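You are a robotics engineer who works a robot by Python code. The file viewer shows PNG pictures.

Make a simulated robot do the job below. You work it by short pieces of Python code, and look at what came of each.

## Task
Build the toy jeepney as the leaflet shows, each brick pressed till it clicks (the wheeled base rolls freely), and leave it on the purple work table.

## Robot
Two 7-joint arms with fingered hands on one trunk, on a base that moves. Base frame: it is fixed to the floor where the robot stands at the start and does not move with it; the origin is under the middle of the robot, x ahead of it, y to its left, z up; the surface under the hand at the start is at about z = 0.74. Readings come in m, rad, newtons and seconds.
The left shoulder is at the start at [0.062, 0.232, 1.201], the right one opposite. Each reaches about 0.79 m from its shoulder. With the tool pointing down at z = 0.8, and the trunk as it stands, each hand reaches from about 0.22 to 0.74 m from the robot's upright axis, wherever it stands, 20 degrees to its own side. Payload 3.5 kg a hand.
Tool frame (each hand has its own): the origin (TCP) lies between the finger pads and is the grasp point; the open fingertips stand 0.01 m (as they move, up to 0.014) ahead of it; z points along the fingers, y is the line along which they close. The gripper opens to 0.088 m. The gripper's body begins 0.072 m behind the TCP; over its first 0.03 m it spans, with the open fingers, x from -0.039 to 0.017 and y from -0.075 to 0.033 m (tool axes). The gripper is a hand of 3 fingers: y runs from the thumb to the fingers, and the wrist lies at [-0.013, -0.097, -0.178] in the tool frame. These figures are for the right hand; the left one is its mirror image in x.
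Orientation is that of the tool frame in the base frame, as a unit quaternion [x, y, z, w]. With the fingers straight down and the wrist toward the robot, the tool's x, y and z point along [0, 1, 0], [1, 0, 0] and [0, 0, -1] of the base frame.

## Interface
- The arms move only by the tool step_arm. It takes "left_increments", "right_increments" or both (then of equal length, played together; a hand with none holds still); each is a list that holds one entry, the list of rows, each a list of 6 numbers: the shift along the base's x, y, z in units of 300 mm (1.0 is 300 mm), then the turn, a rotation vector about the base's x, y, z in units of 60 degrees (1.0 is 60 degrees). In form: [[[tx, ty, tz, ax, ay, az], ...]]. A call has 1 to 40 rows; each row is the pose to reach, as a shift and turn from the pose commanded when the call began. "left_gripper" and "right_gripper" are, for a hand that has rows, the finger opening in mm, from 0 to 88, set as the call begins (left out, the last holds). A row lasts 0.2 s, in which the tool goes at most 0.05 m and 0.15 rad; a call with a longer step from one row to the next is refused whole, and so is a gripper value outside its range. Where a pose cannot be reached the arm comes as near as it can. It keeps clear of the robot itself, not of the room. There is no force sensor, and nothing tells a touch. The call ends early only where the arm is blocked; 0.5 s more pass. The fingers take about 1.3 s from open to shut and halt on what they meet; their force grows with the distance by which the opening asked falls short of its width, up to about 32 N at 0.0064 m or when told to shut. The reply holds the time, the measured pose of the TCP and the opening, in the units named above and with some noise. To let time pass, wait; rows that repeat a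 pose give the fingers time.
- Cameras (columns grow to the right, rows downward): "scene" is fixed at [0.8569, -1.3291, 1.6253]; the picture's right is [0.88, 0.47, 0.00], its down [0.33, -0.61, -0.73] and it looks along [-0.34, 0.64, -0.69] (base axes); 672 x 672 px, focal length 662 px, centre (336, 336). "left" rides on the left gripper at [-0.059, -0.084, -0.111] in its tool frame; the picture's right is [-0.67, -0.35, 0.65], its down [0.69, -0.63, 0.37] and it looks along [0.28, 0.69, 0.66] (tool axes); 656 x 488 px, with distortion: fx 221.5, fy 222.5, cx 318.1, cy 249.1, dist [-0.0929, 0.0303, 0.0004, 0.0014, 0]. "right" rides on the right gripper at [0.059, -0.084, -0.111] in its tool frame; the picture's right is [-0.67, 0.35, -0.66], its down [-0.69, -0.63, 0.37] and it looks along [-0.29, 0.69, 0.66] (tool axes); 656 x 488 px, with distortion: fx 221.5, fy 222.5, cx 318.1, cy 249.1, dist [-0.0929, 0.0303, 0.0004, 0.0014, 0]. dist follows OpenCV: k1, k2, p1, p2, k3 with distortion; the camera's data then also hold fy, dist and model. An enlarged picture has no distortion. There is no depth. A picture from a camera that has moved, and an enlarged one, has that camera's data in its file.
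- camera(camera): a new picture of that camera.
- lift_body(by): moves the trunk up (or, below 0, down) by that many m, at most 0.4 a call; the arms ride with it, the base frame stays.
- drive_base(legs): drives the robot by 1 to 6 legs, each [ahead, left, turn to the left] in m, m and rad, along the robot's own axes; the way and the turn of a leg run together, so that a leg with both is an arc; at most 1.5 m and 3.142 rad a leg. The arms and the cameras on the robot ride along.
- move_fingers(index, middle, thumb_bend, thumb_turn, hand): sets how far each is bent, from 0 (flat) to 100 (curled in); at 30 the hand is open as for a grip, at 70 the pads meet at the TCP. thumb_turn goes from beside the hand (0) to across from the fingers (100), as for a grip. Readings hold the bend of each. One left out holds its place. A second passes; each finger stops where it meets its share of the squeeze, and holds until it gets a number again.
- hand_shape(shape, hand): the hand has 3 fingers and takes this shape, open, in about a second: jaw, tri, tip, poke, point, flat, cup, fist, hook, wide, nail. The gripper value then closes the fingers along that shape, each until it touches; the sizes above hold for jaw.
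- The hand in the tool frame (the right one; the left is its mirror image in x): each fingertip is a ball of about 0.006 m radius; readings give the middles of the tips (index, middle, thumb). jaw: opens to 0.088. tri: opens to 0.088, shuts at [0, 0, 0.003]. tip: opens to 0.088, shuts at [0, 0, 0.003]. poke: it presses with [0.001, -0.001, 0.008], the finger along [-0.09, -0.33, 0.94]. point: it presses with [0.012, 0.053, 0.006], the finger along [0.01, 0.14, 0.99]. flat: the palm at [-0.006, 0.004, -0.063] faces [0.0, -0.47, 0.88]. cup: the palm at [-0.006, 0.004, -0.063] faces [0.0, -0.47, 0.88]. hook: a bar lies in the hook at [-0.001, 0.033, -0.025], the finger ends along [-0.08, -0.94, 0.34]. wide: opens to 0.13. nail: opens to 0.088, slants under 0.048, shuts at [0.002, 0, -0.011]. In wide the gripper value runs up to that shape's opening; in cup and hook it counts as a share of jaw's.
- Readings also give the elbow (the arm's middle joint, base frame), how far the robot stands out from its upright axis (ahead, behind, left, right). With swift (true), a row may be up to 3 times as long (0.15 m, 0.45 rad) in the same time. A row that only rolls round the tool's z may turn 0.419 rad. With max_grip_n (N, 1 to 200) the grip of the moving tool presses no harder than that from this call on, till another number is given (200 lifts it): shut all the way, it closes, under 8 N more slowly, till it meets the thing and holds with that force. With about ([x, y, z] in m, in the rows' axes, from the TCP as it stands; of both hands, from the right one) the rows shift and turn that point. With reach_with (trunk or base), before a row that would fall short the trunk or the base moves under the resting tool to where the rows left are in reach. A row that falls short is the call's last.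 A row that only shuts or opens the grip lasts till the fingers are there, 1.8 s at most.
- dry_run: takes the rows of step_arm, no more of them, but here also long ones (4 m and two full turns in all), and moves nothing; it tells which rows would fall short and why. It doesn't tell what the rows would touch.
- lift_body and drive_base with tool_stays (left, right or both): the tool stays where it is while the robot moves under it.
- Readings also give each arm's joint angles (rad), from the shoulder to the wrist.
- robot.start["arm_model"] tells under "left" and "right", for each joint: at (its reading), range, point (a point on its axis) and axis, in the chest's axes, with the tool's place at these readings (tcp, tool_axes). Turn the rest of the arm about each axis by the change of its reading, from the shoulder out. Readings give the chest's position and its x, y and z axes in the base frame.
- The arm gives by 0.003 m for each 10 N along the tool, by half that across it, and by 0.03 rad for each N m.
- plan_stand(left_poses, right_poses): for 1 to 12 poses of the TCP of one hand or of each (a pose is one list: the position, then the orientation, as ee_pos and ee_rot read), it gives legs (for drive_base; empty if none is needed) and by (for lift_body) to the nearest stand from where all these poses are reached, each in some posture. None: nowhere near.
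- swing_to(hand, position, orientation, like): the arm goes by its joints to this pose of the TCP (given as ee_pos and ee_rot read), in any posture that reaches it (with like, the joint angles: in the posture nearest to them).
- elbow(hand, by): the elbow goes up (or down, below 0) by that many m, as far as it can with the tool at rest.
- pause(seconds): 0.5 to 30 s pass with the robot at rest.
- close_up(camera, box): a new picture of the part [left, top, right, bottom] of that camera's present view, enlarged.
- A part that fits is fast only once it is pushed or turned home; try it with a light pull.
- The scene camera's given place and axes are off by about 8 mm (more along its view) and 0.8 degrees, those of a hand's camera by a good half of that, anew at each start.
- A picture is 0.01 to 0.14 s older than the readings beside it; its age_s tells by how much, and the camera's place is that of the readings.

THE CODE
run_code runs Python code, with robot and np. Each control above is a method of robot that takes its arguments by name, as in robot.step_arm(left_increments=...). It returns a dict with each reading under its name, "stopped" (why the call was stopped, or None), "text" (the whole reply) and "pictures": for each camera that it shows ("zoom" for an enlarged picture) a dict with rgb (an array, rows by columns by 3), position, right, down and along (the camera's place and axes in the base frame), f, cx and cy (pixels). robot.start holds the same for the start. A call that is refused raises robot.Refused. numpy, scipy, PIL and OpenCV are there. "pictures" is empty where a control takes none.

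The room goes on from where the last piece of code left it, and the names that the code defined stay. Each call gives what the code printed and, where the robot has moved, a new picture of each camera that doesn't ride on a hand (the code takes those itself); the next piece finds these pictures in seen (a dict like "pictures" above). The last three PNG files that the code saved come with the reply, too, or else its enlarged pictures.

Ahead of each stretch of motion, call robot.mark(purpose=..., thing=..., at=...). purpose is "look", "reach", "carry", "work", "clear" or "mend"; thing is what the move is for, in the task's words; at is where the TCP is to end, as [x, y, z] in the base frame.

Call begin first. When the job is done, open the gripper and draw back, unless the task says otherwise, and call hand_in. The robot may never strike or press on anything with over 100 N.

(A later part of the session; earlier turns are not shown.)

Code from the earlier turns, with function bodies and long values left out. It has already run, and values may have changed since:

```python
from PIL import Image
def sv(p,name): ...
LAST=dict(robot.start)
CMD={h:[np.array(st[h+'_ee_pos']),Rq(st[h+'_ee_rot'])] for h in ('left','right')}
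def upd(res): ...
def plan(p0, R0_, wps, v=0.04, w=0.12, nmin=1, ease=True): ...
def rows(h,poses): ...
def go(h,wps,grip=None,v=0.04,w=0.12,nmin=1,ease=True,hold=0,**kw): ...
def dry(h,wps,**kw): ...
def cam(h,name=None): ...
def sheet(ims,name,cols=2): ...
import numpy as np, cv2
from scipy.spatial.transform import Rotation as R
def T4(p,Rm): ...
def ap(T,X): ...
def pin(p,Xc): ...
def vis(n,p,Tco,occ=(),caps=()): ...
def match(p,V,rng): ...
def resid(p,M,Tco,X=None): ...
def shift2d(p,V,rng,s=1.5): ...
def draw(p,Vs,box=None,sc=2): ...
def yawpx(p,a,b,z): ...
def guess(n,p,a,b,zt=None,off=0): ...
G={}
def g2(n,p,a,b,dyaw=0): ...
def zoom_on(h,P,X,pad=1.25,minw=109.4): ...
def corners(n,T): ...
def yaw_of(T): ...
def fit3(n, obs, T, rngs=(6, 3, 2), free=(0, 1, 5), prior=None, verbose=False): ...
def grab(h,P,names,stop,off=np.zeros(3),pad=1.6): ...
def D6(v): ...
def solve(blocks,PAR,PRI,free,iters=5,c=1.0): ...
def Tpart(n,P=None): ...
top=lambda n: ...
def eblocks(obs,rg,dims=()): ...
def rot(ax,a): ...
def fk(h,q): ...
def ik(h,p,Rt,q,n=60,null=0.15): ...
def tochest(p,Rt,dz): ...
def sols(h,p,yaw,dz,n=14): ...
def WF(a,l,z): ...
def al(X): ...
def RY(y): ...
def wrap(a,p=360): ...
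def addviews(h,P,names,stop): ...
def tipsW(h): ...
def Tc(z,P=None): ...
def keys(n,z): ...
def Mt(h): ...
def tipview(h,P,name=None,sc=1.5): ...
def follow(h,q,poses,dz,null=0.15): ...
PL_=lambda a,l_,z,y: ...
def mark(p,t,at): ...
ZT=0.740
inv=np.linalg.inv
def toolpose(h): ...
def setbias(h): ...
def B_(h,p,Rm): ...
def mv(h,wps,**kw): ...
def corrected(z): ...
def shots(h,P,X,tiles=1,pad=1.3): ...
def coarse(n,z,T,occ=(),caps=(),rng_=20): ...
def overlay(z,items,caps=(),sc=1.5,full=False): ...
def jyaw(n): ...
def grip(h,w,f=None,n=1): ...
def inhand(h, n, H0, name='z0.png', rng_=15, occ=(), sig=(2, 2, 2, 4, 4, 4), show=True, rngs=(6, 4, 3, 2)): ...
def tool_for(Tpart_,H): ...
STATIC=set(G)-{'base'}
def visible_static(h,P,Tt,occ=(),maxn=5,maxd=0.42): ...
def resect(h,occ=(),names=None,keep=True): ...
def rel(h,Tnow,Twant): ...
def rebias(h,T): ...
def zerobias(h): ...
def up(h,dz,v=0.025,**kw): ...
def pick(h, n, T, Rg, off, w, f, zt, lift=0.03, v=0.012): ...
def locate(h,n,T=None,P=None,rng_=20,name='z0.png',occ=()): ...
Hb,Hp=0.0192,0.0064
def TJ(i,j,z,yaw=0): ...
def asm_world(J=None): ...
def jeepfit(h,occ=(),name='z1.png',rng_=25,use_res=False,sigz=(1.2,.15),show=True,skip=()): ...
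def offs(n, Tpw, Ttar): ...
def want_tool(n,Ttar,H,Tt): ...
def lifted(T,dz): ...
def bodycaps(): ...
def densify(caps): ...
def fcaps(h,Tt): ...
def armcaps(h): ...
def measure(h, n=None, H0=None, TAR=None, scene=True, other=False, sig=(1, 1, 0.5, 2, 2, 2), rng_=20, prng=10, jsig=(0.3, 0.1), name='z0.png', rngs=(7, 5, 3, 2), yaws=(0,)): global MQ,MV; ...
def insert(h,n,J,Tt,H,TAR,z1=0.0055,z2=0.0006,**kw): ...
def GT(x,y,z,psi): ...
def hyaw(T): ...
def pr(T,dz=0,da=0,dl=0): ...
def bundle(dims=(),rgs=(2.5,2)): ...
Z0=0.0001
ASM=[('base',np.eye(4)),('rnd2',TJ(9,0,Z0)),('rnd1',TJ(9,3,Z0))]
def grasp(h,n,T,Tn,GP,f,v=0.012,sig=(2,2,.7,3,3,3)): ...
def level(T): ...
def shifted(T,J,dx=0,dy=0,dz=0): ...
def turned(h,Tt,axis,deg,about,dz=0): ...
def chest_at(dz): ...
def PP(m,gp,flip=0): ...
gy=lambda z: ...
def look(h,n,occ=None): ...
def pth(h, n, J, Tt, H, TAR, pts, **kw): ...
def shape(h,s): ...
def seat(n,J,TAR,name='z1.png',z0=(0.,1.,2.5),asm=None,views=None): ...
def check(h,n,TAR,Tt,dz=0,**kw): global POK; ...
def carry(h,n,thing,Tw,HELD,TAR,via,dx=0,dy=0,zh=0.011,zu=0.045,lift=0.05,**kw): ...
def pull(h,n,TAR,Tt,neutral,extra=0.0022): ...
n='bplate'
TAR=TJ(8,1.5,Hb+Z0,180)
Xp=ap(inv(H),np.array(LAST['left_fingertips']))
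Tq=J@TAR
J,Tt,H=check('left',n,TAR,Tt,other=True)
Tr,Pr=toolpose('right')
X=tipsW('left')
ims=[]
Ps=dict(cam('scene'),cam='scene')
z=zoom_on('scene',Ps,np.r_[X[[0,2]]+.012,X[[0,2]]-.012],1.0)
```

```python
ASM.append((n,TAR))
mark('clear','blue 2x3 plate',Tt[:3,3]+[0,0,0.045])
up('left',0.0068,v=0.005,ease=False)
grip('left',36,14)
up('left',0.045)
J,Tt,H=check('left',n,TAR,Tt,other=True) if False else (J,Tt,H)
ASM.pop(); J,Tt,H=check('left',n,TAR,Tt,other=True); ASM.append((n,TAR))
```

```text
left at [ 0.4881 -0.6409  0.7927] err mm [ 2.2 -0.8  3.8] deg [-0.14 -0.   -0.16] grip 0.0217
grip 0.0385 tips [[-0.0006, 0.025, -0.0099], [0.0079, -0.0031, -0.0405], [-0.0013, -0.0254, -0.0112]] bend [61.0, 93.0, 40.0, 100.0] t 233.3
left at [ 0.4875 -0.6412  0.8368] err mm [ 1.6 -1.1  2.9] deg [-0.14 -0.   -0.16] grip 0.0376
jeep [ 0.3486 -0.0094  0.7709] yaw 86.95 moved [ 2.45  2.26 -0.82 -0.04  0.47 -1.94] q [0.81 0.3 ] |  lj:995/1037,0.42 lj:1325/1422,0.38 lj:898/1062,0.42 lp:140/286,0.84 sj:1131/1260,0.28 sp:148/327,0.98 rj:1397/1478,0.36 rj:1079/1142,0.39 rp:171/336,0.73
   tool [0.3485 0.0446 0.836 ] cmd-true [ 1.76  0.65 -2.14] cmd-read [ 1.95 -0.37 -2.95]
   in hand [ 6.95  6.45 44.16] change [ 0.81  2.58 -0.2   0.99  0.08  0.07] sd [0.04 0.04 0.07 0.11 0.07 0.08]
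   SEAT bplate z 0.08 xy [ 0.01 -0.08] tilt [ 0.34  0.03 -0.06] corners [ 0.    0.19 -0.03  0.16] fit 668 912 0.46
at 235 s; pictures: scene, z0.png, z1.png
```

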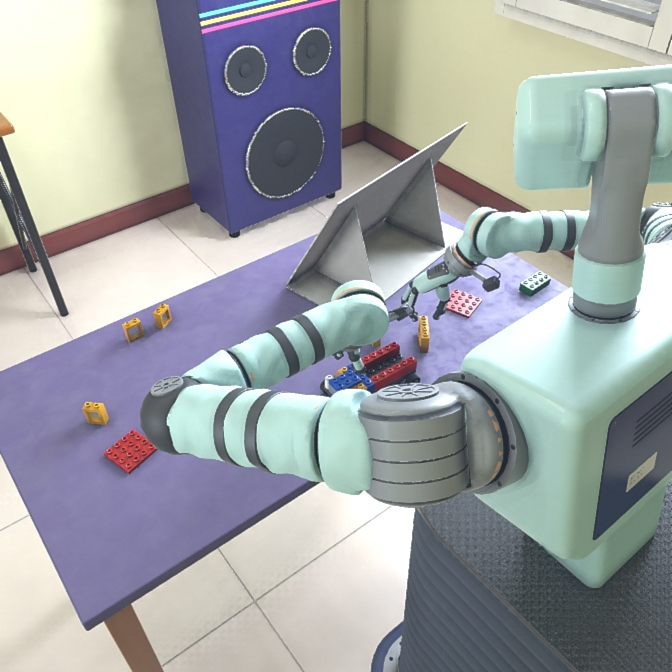

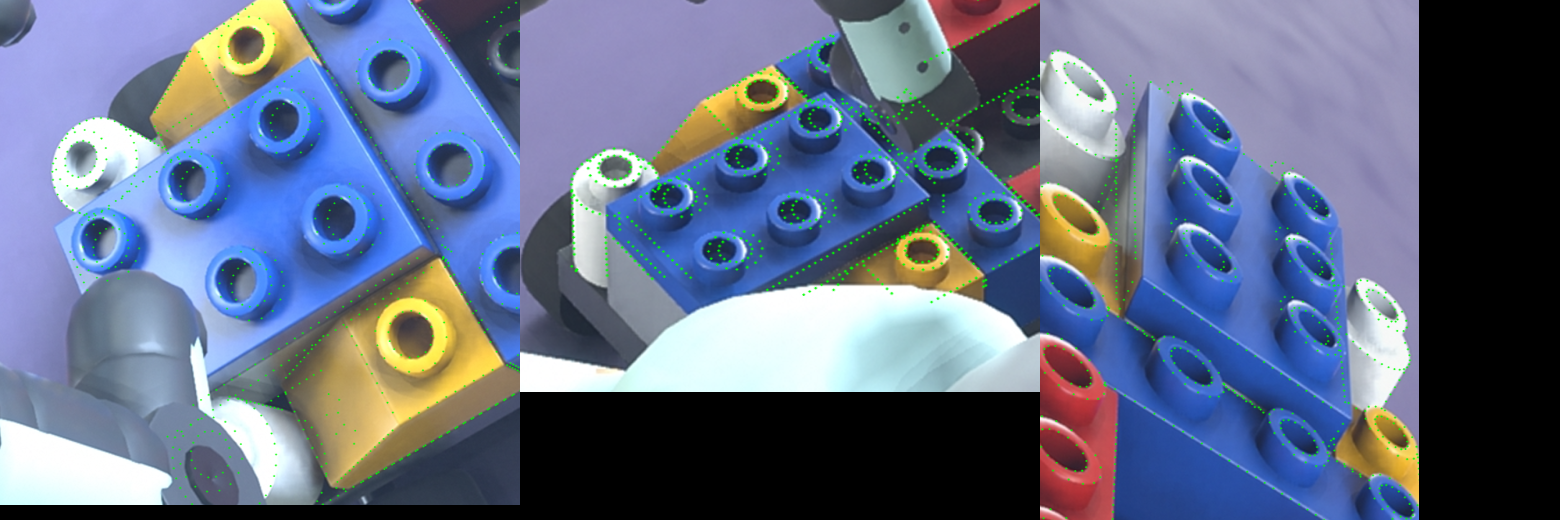

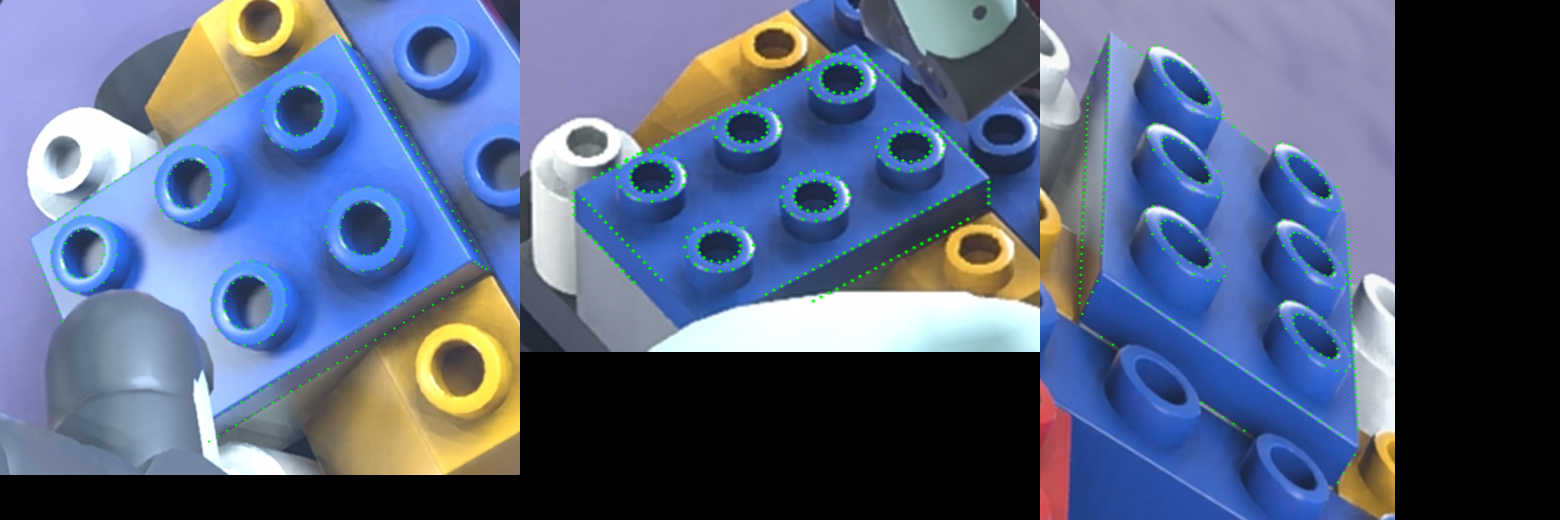

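```python
n='tile'
GPt=GT(0,0,0.0095,90); Tg=G[n]@GPt; print(hyaw(Tg))
Tt,P=toolpose('left')
wps=[pr(Tg,0.075,-0.08,-0.08),pr(Tg,0.028)]
wps[0]=(wps[0][0],RY(-70))
print(dry('left',wps+[pr(Tg)]))
Tpl=G['base']@TJ(9,1.5,Hb+Hp+Z0,90)@GPt; print(hyaw(Tpl), dry('left',wps+[pr(Tg),pr(Tpl,0.03),pr(Tpl)]))
```

```text
-116.78608811517736
left hand would fall short: row 2, 3 (row 2: the arm is stretched; short by 0.024 m and 0.157 rad; the last pose is in reach with the trunk moved by -0.15 m; with reach_with the robot looks for a place from which the rows are in reach)
-93.05357405587765 left hand would fall short: row 2, 3 (row 2: the arm is stretched; short by 0.024 m and 0.157 rad; another posture of the arm reaches the last pose; with reach_with the robot looks for a place from which the rows are in reach)
at 235 s; pictures: scene
```

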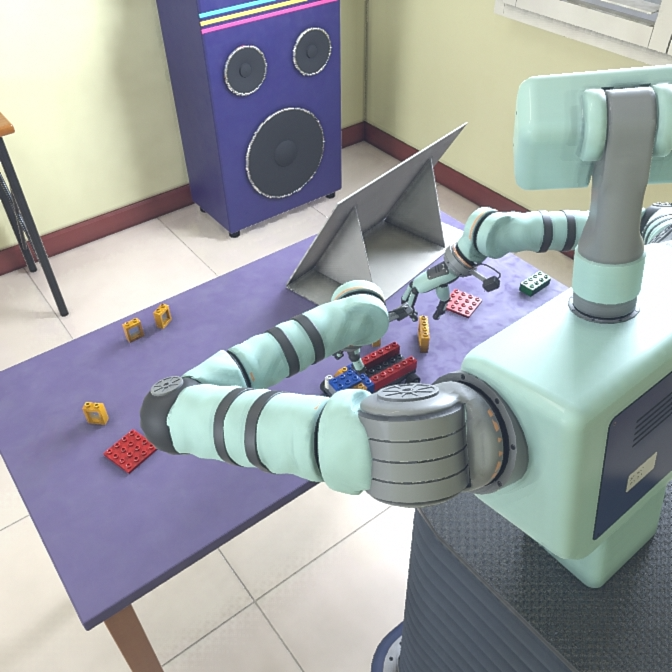

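```python
GPt=GT(0,0,0.0098,180)@T4([-0.002,0,0],np.eye(3)); Tg=G[n]@GPt; print(hyaw(Tg))
wps=[pr(Tg,0.075,-0.07,-0.07),pr(Tg,0.026)]
TAR=TJ(9,1.5,Hb+Hp+Z0,90); Tpl=G['base']@TAR@GPt
t=dry('left',wps+[pr(Tg),pr(Tpl,0.03),pr(Tpl)]); print(hyaw(Tpl),t); assert 'every' in t
mark('reach','orange tile',Tg[:3,3])
shape('left','jaw')
mv('left',wps,grip=42,v=0.035)
T,Tn=look('left',n)
print(LAST['left_fingertips'],(inv(Tn)@T)[:3,3].round(4))
```

```text
-26.786088115177364
-3.0535740558776183 every row is in reach
jaw 0.0789 [[-0.0048, 0.0478, 0.0033], [0.009, 0.044, 0.0037], [-0.0005, -0.0487, 0.0013]] [32.0, 36.0, 34.0, 97.0]
left at [ 0.2306 -0.7383  0.7761] err mm [ 1.9 -0.1  2.3] deg [-0.18 -0.19  0.27] grip 0.0418
   true [0.5452 0.2371 0.7742] miss mm [-0.2  0.8 -1.6] [-0.07 -0.15  0.12] elbow [0.22 0.43 1.04] q [ 1.1  1.  -1.2  1.4  1.4 -0.8  0.5]
tile at [0.5462 0.2386 0.74  ] yaw 153.37 moved mm [-0.   0.5] 0.16 fit [92.    0.54  0.71]
resect ['tile', 'white'] res [0.52, 0.26] sd [0.21 0.2  0.21 0.06 0.08 0.04]
   true [0.5449 0.2366 0.7747] | cam-true [ 0.3  0.5 -0.5] | read-true [ 1.2 -0.4  1.4] | cmd-true [ 2.9  0.3 -1. ] rot [ 0.04 -0.12  0.09]
tile at [0.5463 0.2382 0.74  ] yaw 153.52 moved mm [0.  0.1] 0.3 fit [92.    0.37  0.96]
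[[-0.0048, 0.0271, 0.0029], [0.008, 0.0262, 0.0034], [0.0001, -0.027, 0.0028]] [0.0005 0.002  0.0348]
at 239 s; pictures: scene, z0.png
```

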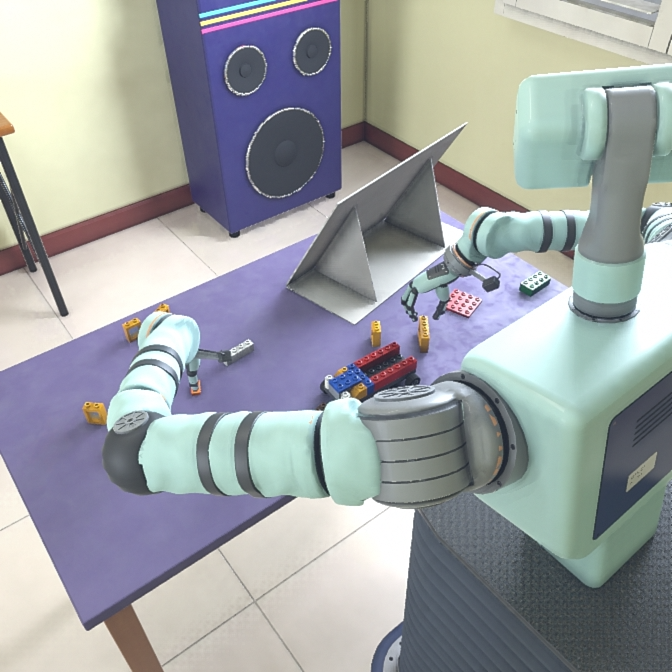

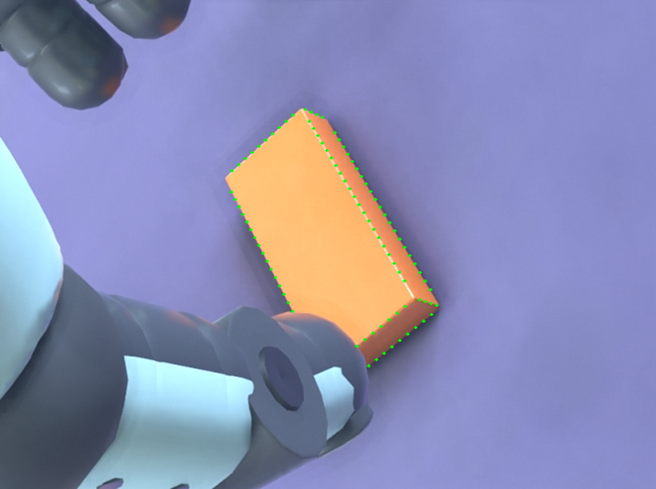

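```python
G[n]=Tn; Tw=Tn@GPt
go('left',[rel('left',T,lifted(Tw,0.005)),rel('left',T,Tw)],v=0.008)
T2,P2=resect('left',asm_world(),names=['tile','white'],keep=False)
print('tool in part',(inv(Tn)@T2)[:3,3].round(4))
Xp=ap(inv(Tn)@T2,np.array(LAST['left_fingertips'])); print('tips in part',(Xp*1e3).round(1))
im=tipview('left',toolpose('left')[1],'z1.png')
Ps=dict(cam('scene'),cam='scene'); X=tipsW('left')
z=zoom_on('scene',Ps,np.r_[X+.012,X-.012],1.0); sv(z,'z2.png')
```

```text
left at [ 0.2295 -0.7377  0.7501] err mm [1.1 0.1 1.3] deg [-0.04  0.09  0.18] grip 0.0418
resect ['tile', 'white'] res [0.65, 0.35] sd [0.17 0.17 0.2  0.06 0.08 0.04]
   true [0.5454 0.2367 0.7505] | cam-true [ 0.1 -0.7  0.1] | read-true [ 1.9 -0.6 -0.4] | cmd-true [ 2.9 -0.  -1.7] rot [-0.01 -0.08 -0.04]
tool in part [0.0001 0.0017 0.0106]
tips in part [[-27.    6.5   7.8]
 [-26.2  -6.3   7.3]
 [ 27.    1.6   7.6]]
at 240 s; pictures: scene, z1.png, z2.png
```

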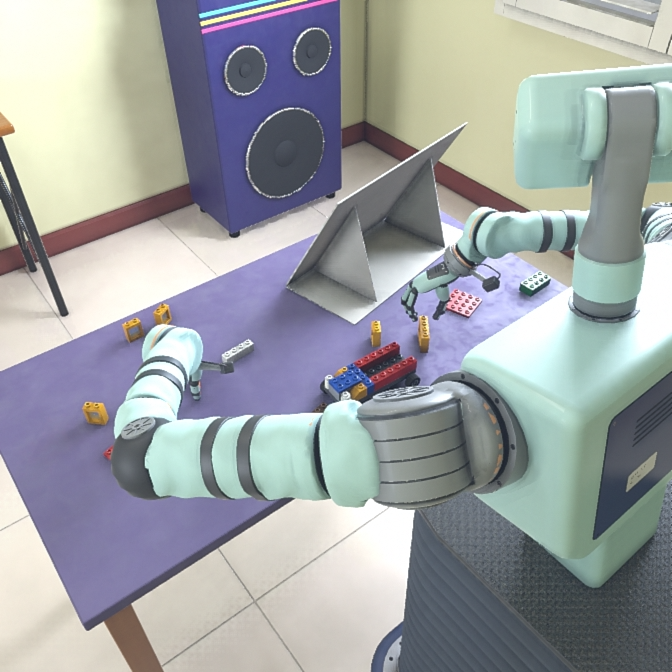

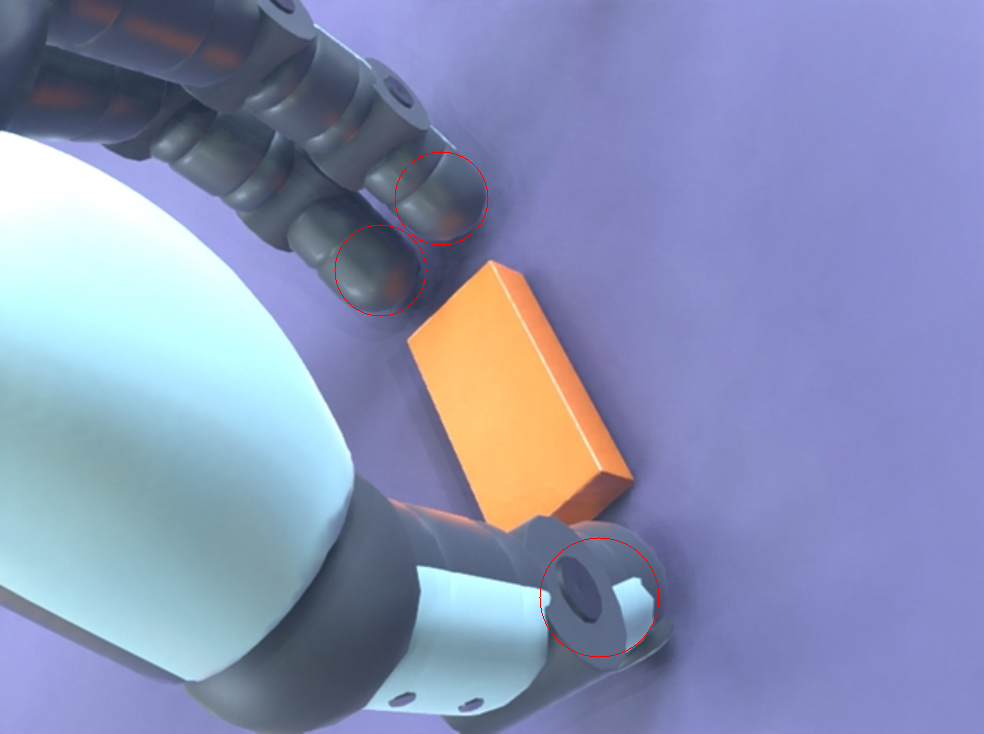

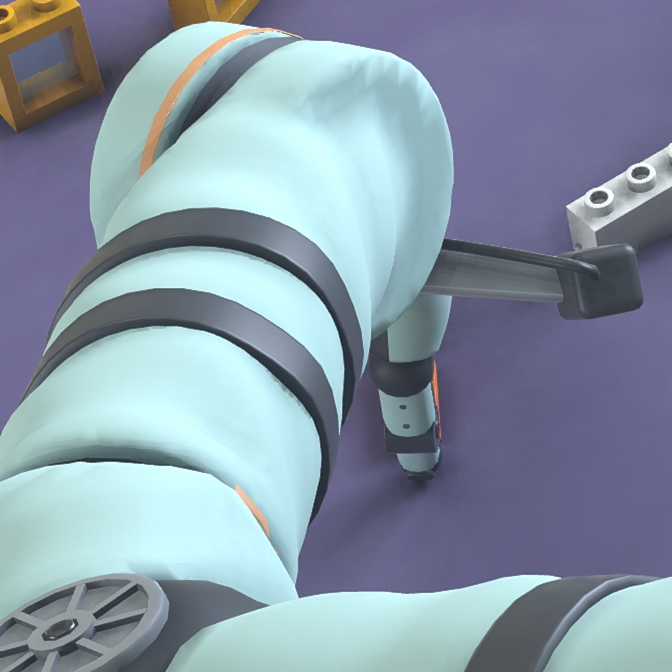

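```python
th=ap(T2,np.array(LAST['left_fingertips'])[2])
go('left',[turned('left',T2,T2[:3,0],2.0,th,dz=-0.0006)],v=0.004,w=0.03,ease=False)
grip('left',0,12,n=2)
T2,P2=resect('left',asm_world(),names=['white'],keep=False); T2=toolpose('left')[0]
STATIC.discard(n)
HELD,z=inhand('left',n,inv(T2)@Tn,sig=(2,2,0.7,2,2,4))
Xp=ap(inv(HELD),np.array(LAST['left_fingertips'])); print('tips in part',(Xp*1e3).round(1))
im=tipview('left',toolpose('left')[1],'z1.png')
```

```text
left at [ 0.2309 -0.7371  0.7509] err mm [2.5 0.6 3.6] deg [0.26 0.08 0.07] grip 0.0417
grip 0.0251 tips [[-0.0048, 0.0158, 0.0014], [0.0091, 0.0172, 0.0021], [-0.001, -0.0151, 0.0007]] bend [62.0, 61.0, 59.0, 100.0] t 242.0
resect ['white'] res [0.25] sd [0.31 0.21 0.29 0.08 0.1  0.08]
   true [0.5454 0.2365 0.7527] | cam-true [-0.3 -0.8 -0.7] | read-true [ 0.5  0.2 -0.5] | cmd-true [ 3.   0.1 -5.4] rot [-0.07 -0.   -0.07]
tile in hand: change mm/deg [-0.12  0.29  1.05  0.3   2.61 -0.91] sd [0.09 0.13 0.19 0.3  0.17 0.11] fit 60 0.09 0.97
tips in part [[-15.4   7.3  11.7]
 [-17.   -6.6  10.4]
 [ 15.4   3.   12.9]]
at 242 s; pictures: scene, z0.png, z1.png
```

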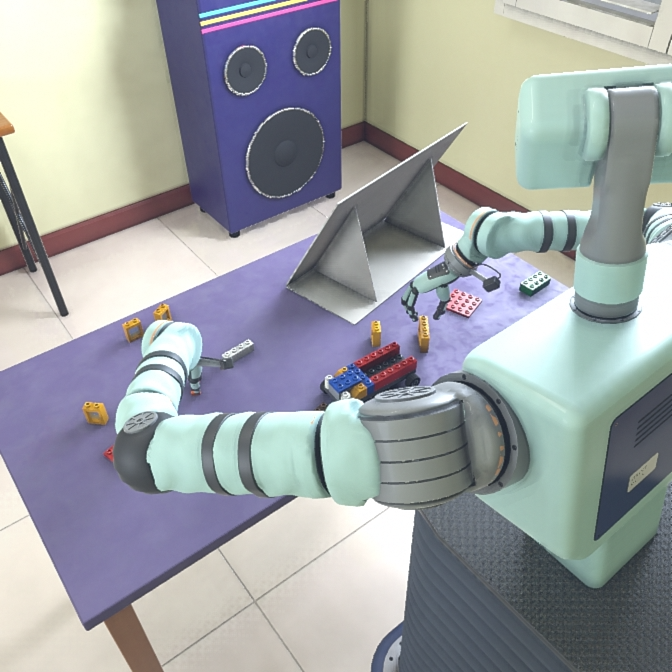

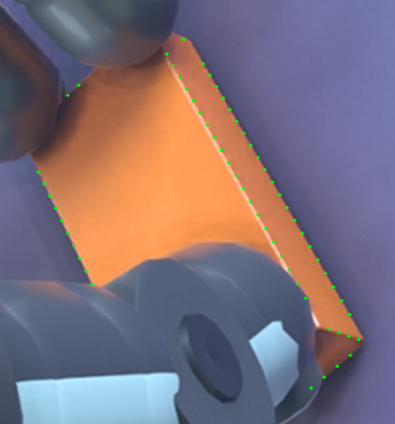

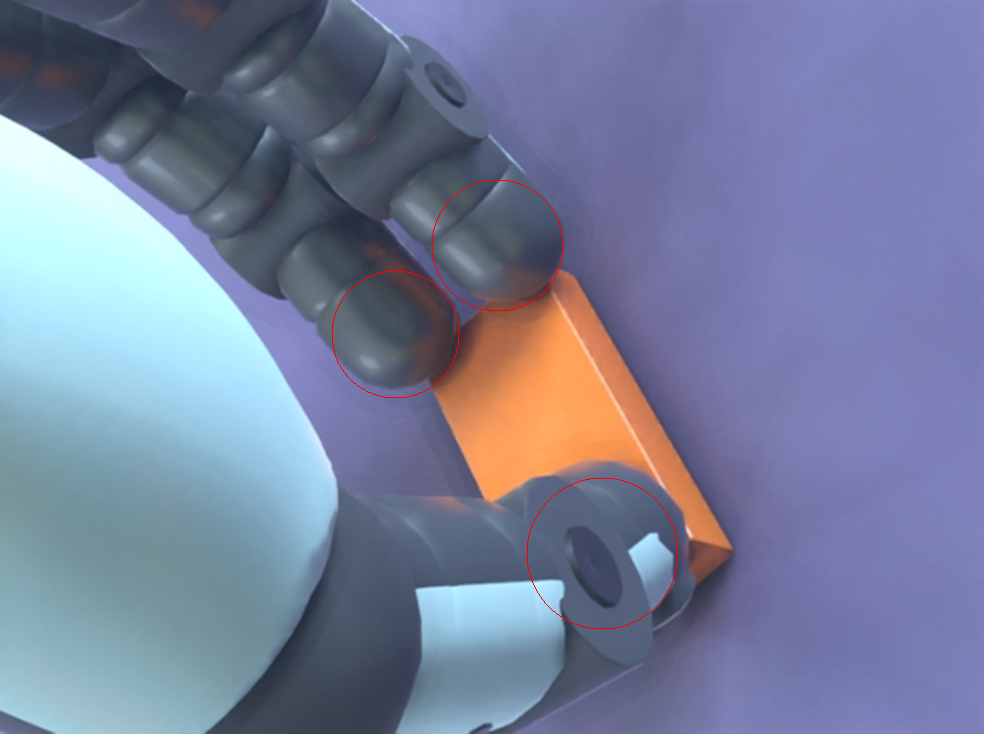

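```python
X=tipsW('left')
Tr,Pr=toolpose('right'); z=zoom_on('right',Pr,np.r_[X+.008,X-.008],1.0); print(z['f'],z['rgb'].shape)
Image.fromarray(z['rgb']).resize((1312,976),Image.BICUBIC).save('z0.png')
Tl,Pl=toolpose('left'); z=zoom_on('left',Pl,np.r_[X[[2]]+.009,X[[2]]-.012],1.0); sv(z,'z1.png')
Ps=dict(cam('scene'),cam='scene'); z=zoom_on('scene',Ps,np.r_[X+.005,X-.005],1.0); Image.fromarray(z['rgb']).resize((1000,1000),Image.BICUBIC).save('z2.png')
```

```text
1194.2 (489, 656, 3)
at 242 s; pictures: z0.png, z1.png, z2.png
```

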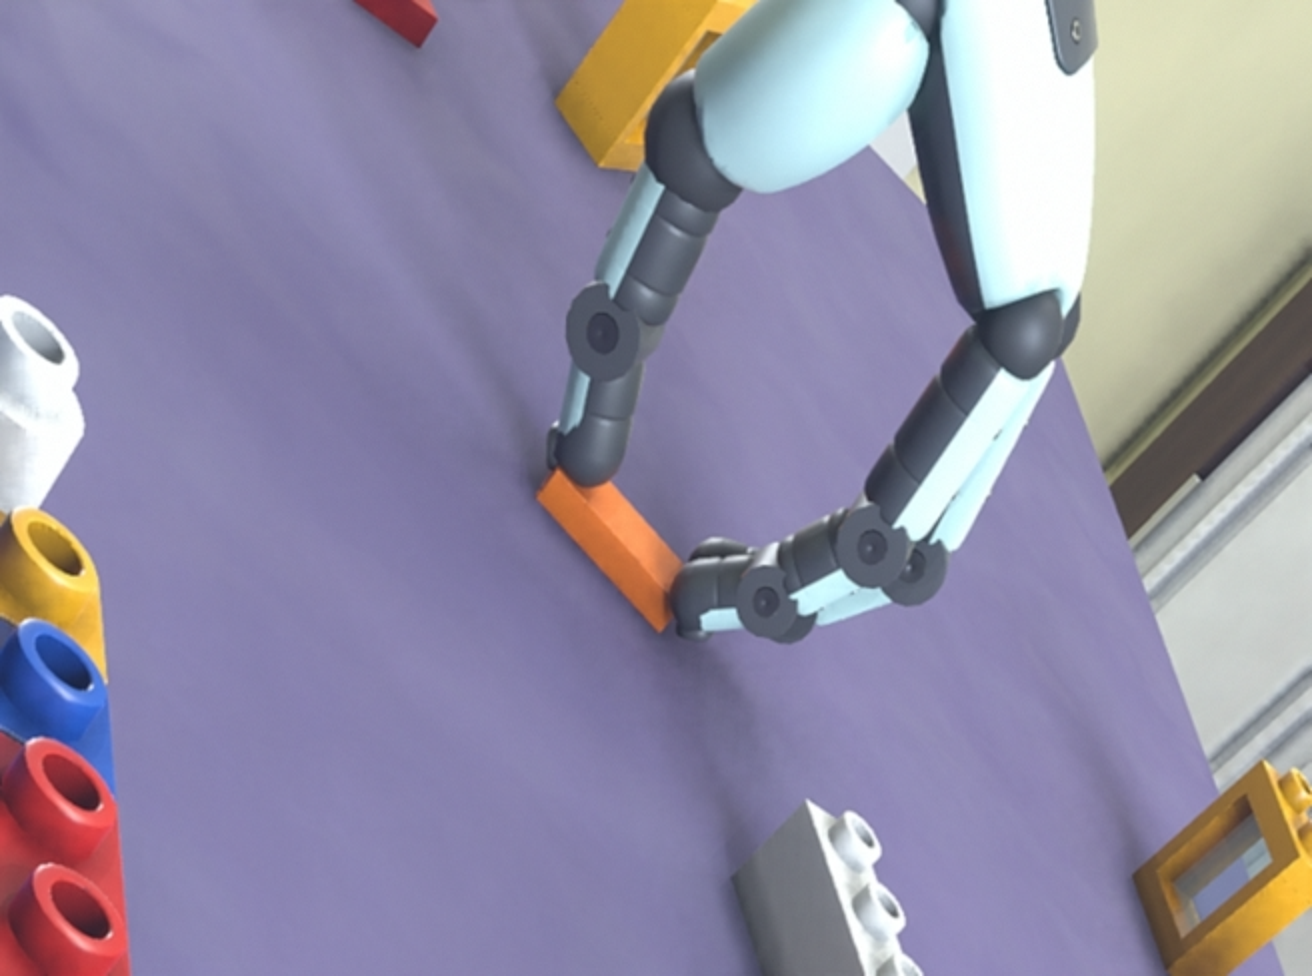

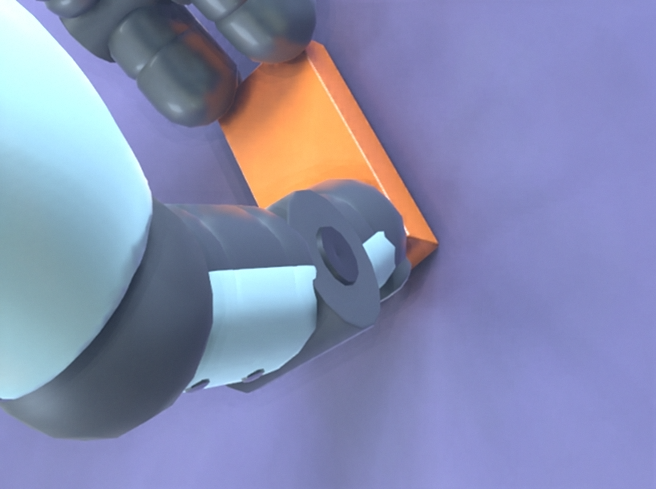

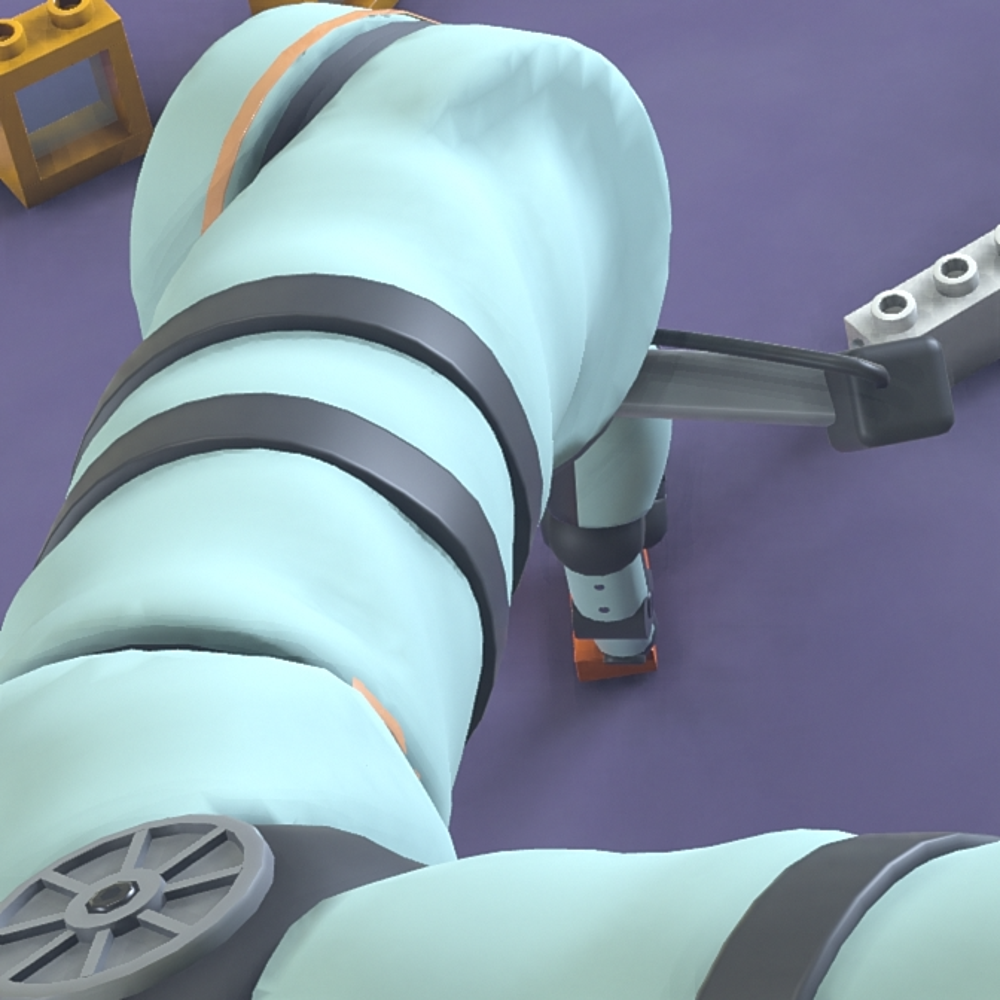

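```python
mark('mend','orange tile',Tw[:3,3])
up('left',0.0065,v=0.004,ease=False,grip=23,max_grip_n=4)
T,P=resect('left',asm_world(),names=['white'],keep=False); T=toolpose('left')[0]
Tn,q=locate('left',n,T,toolpose('left')[1])
print('tool in part',(inv(Tn)@T)[:3,3].round(4),'cmd-cam z',(CMD['left'][0][2]-T[2,3])*1e3)
Xp=ap(inv(Tn)@T,np.array(LAST['left_fingertips'])); print('tips in part',(Xp*1e3).round(1))
X=tipsW('left'); Tr,Pr=toolpose('right'); z=zoom_on('right',Pr,np.r_[X+.008,X-.008],1.0)
Image.fromarray(z['rgb'][120:400,180:480]).resize((1200,1120),Image.BICUBIC).save('z1.png')
```

```text
left at [ 0.2309 -0.7384  0.7571] err mm [ 2.5 -0.7  3.3] deg [0.11 0.15 0.17] grip 0.0231
resect ['white'] res [0.3] sd [0.32 0.21 0.29 0.08 0.1  0.08]
   true [0.5445 0.2365 0.7556] | cam-true [-0.3 -0.2 -0.6] | read-true [ 1.2 -0.3  1.5] | cmd-true [ 3.8  0.1 -1.8] rot [-0.06 -0.05 -0.04]
tile at [0.5448 0.2387 0.74  ] yaw 154.99 moved mm [-1.5  0.5] 1.47 fit [68.    0.68  0.66]
tool in part [-0.0004  0.0024  0.015 ] cmd-cam z -1.1817257095925182
tips in part [[-15.9   8.1  11.6]
 [-17.1  -6.4  12.1]
 [ 14.5   2.2  13.2]]
at 243 s; pictures: scene, z0.png, z1.png
```

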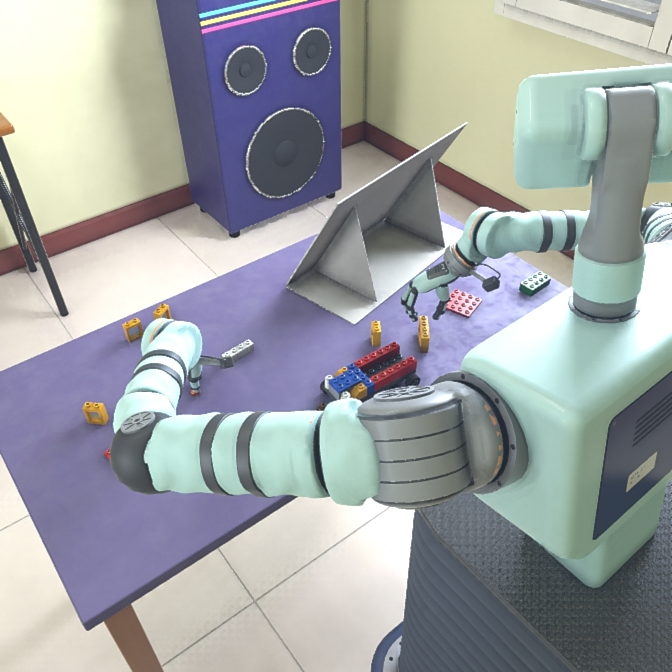

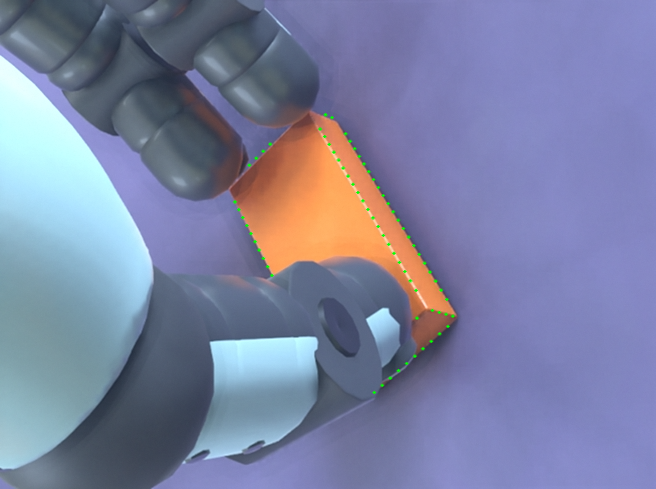

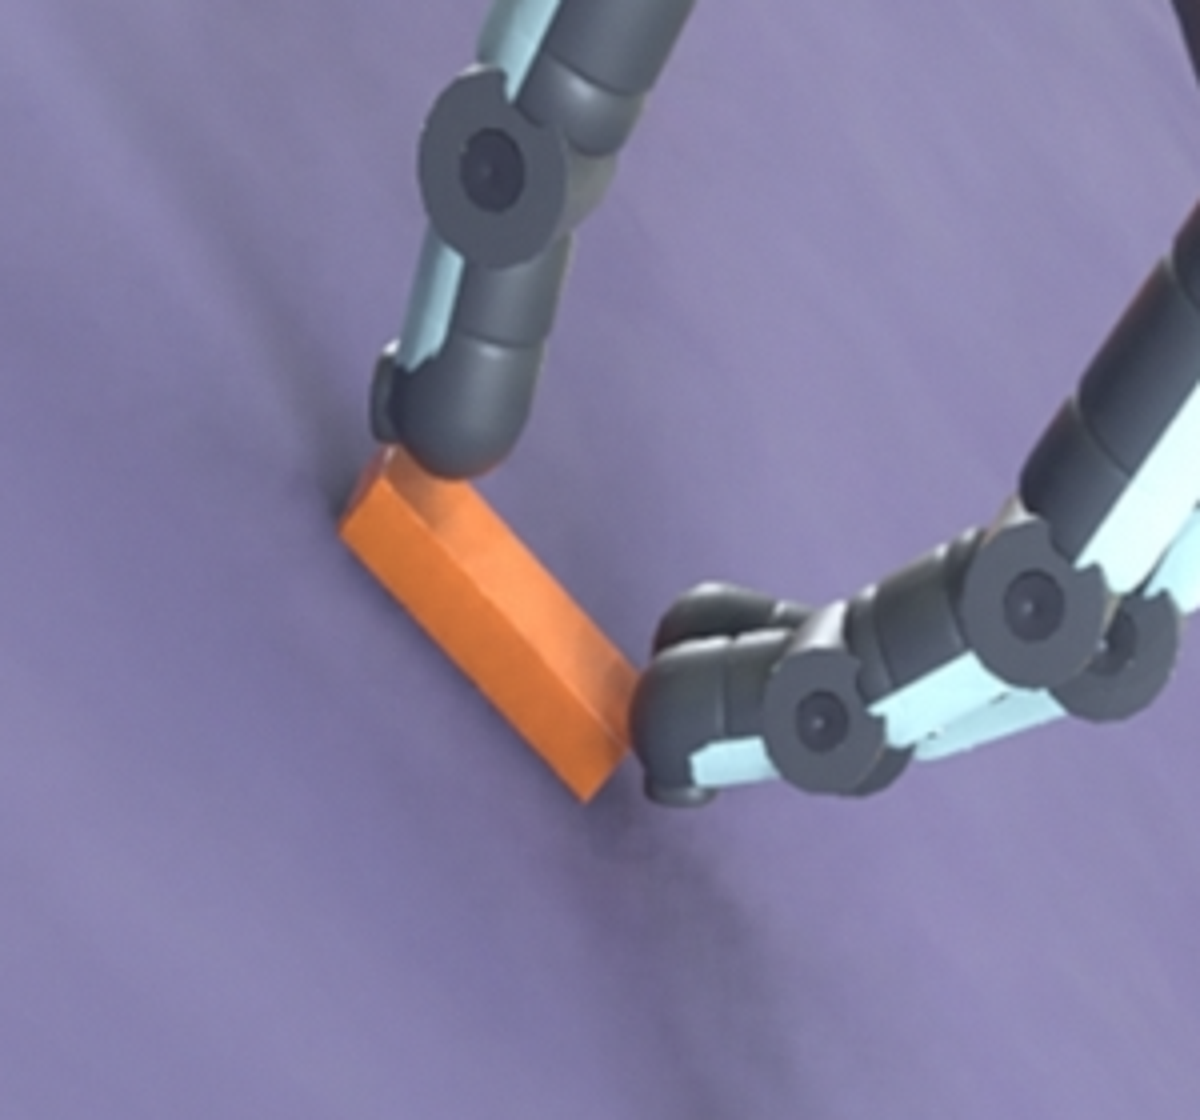

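```python
T,P=resect('left',asm_world(),names=['white'],keep=False)
Tn,q=locate('left',n,T,P); G[n]=Tn
GPt=GT(0,0,0.0098,180)@T4([-0.002,0,0],R.from_rotvec([np.radians(1.5),0,0]).as_matrix()); Tw=Tn@GPt
p0,R0=CMD['left']; w1=(p0+[0,0,0.0012],R0); w2=rel('left',T,Tw)
ps=[w1,w1]+plan(*w1,[w2],0.003,0.03,ease=False)
res=upd(robot.step_arm(left_increments=[rows('left',ps)],left_gripper=38.)); CMD['left']=[w2[0].copy(),w2[1].copy()]
T2,P2=resect('left',asm_world(),names=['tile','white'],keep=False)
print('tool in part',(inv(Tn)@T2)[:3,3].round(4))
Xp=ap(inv(Tn)@T2,np.array(LAST['left_fingertips'])); print('tips in part',(Xp*1e3).round(1))
def side(name='z1.png'):
    X=tipsW('left'); Tr,Pr=toolpose('right'); z=zoom_on('right',Pr,np.r_[X+.008,X-.008],1.0)
    im=cv2.resize(z['rgb'][105:385,178:478],None,fx=3.5,fy=3.5,interpolation=cv2.INTER_CUBIC)
    M=cv2.getRotationMatrix2D((im.shape[1]/2,im.shape[0]/2),46,1); im=cv2.warpAffine(im,M,(im.shape[1],im.shape[0]))
    Image.fromarray(im[150:-200]).save(name)
side()
```

```text
resect ['white'] res [0.17] sd [0.31 0.21 0.29 0.08 0.1  0.08]
   true [0.5444 0.2366 0.7556] | cam-true [-0.2 -0.2 -0.7] | read-true [ 1.4 -0.4  1.5] | cmd-true [ 4.   0.  -1.8] rot [-0.04 -0.03 -0.02]
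tile at [0.5454 0.2391 0.74  ] yaw 155.33 moved mm [-0.8  0.9] 1.81 fit [72.    0.44  0.65]
resect ['tile', 'white'] res [0.74, 0.45] sd [0.17 0.17 0.2  0.06 0.08 0.04]
   true [0.5471 0.2359 0.7493] | cam-true [-1.3  0.4  1.4] | read-true [-0.6 -0.6  1.5] | cmd-true [ 1.5  1.5 -1.4] rot [ 0.02 -0.09 -0.4 ]
tool in part [-0.0029  0.0023  0.0093]
tips in part [[-27.2   8.3   5.3]
 [-28.7  -6.6   4.8]
 [ 21.8   1.9   8.5]]
at 244 s; pictures: scene, z0.png, z1.png
```

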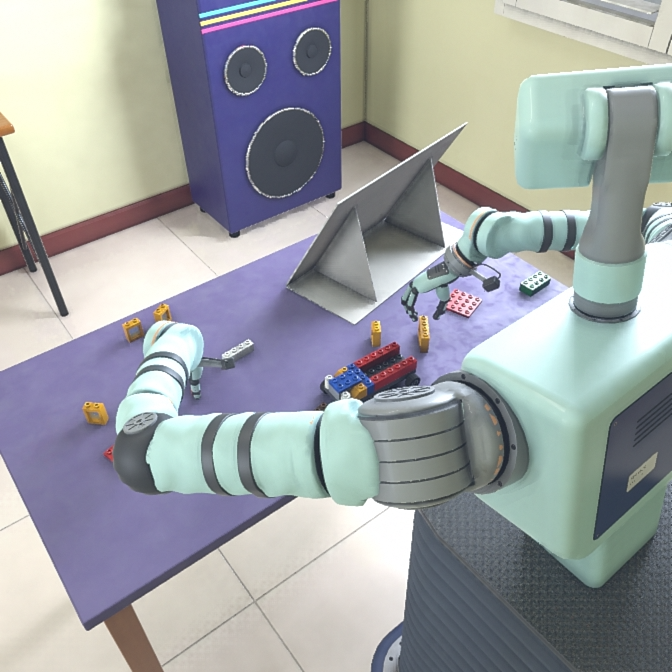

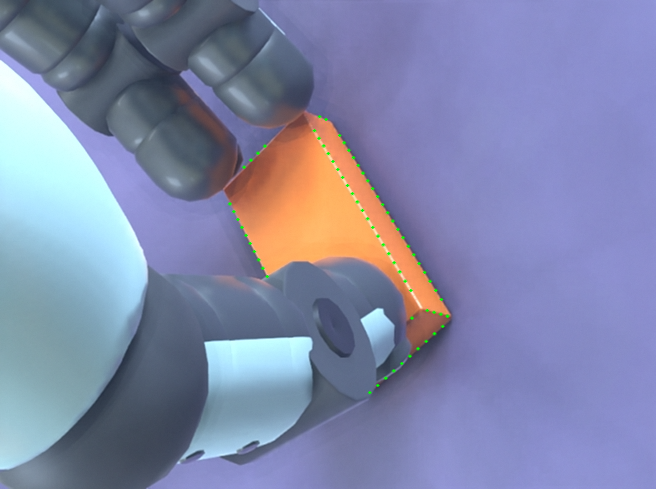

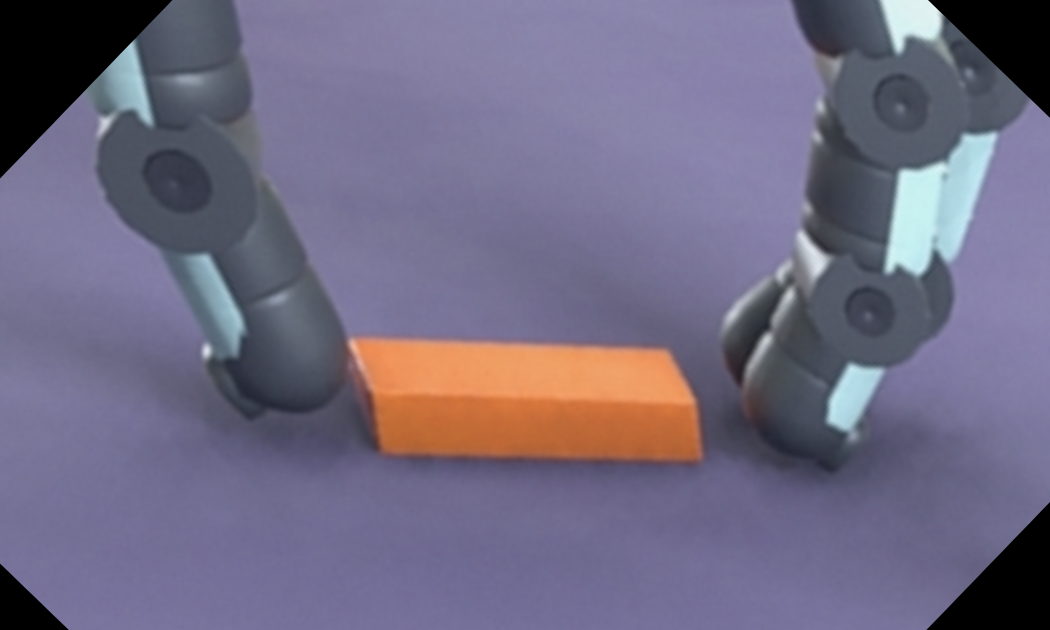

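```python
T2,P2=resect('left',asm_world(),names=['white'],keep=False)
Tn,q=locate('left',n,T2,P2); G[n]=Tn
print('tool in part',(inv(Tn)@T2)[:3,3].round(4), 'tilt',np.degrees(R.from_matrix((inv(GT(0,0,0,180))@inv(Tn)@T2)[:3,:3]).as_rotvec()).round(2))
Xp=ap(inv(Tn)@T2,np.array(LAST['left_fingertips'])); print('tips in part',(Xp*1e3).round(1))
# side view with model overlay
X=ap(T2,np.array(LAST['left_fingertips'])); Tr,Pr=toolpose('right'); z=zoom_on('right',Pr,np.r_[X+.008,X-.008],1.0)
Tcam=Tc(z); V=vis(n,z,inv(Tcam)@Tn); d,_=shift2d(z,V,15,1.5); print('shift',d)
sc=3.5; im=cv2.resize(z['rgb'],None,fx=sc,fy=sc,interpolation=cv2.INTER_CUBIC)
for u in V['uv']+d: cv2.circle(im,(int((u[0]+.5)*sc),int((u[1]+.5)*sc)),1,(0,255,0),-1)
for x,r_ in zip(X,(.0055,.0055,.0065)):
    xc=ap(inv(Tcam),x[None]); u=pin(z,xc)[0]+d; cv2.circle(im,(int((u[0]+.5)*sc),int((u[1]+.5)*sc)),int(sc*z['f']*r_/np.linalg.norm(xc)*1.1),(255,0,0),1)
    for hh in (0,0.0064):
        g=np.array([x[0],x[1],ZT+hh]); u=pin(z,ap(inv(Tcam),g[None]))[0]+d; cv2.drawMarker(im,(int((u[0]+.5)*sc),int((u[1]+.5)*sc)),(255,255,0),cv2.MARKER_TILTED_CROSS,14,1)
im=im[int(105*sc):int(385*sc),int(178*sc):int(478*sc)]
M=cv2.getRotationMatrix2D((im.shape[1]/2,im.shape[0]/2),46,1); im=cv2.warpAffine(im,M,(im.shape[1],im.shape[0]))
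Image.fromarray(im[300:-250]).resize((1575,645),Image.BICUBIC).save('z1.png')
```

```text
resect ['white'] res [0.26] sd [0.31 0.21 0.28 0.08 0.1  0.08]
   true [0.5453 0.2366 0.7505] | cam-true [ 0.5 -0.3  0.2] | read-true [ 1.2 -1.4  0.3] | cmd-true [ 3.2  0.7 -2.6] rot [-0.09 -0.04 -0.06]
tile at [0.5455 0.2391 0.74  ] yaw 155.39 moved mm [ 0.1 -0.1] 0.06 fit [80.    0.49  0.79]
tool in part [-0.0009  0.0023  0.0105] tilt [1.63 0.07 0.51]
tips in part [[-25.2   8.2   6.5]
 [-26.6  -6.7   6. ]
 [ 23.9   2.1   9.7]]
shift [ 2. -1.]
at 244 s; pictures: z0.png, z1.png
```

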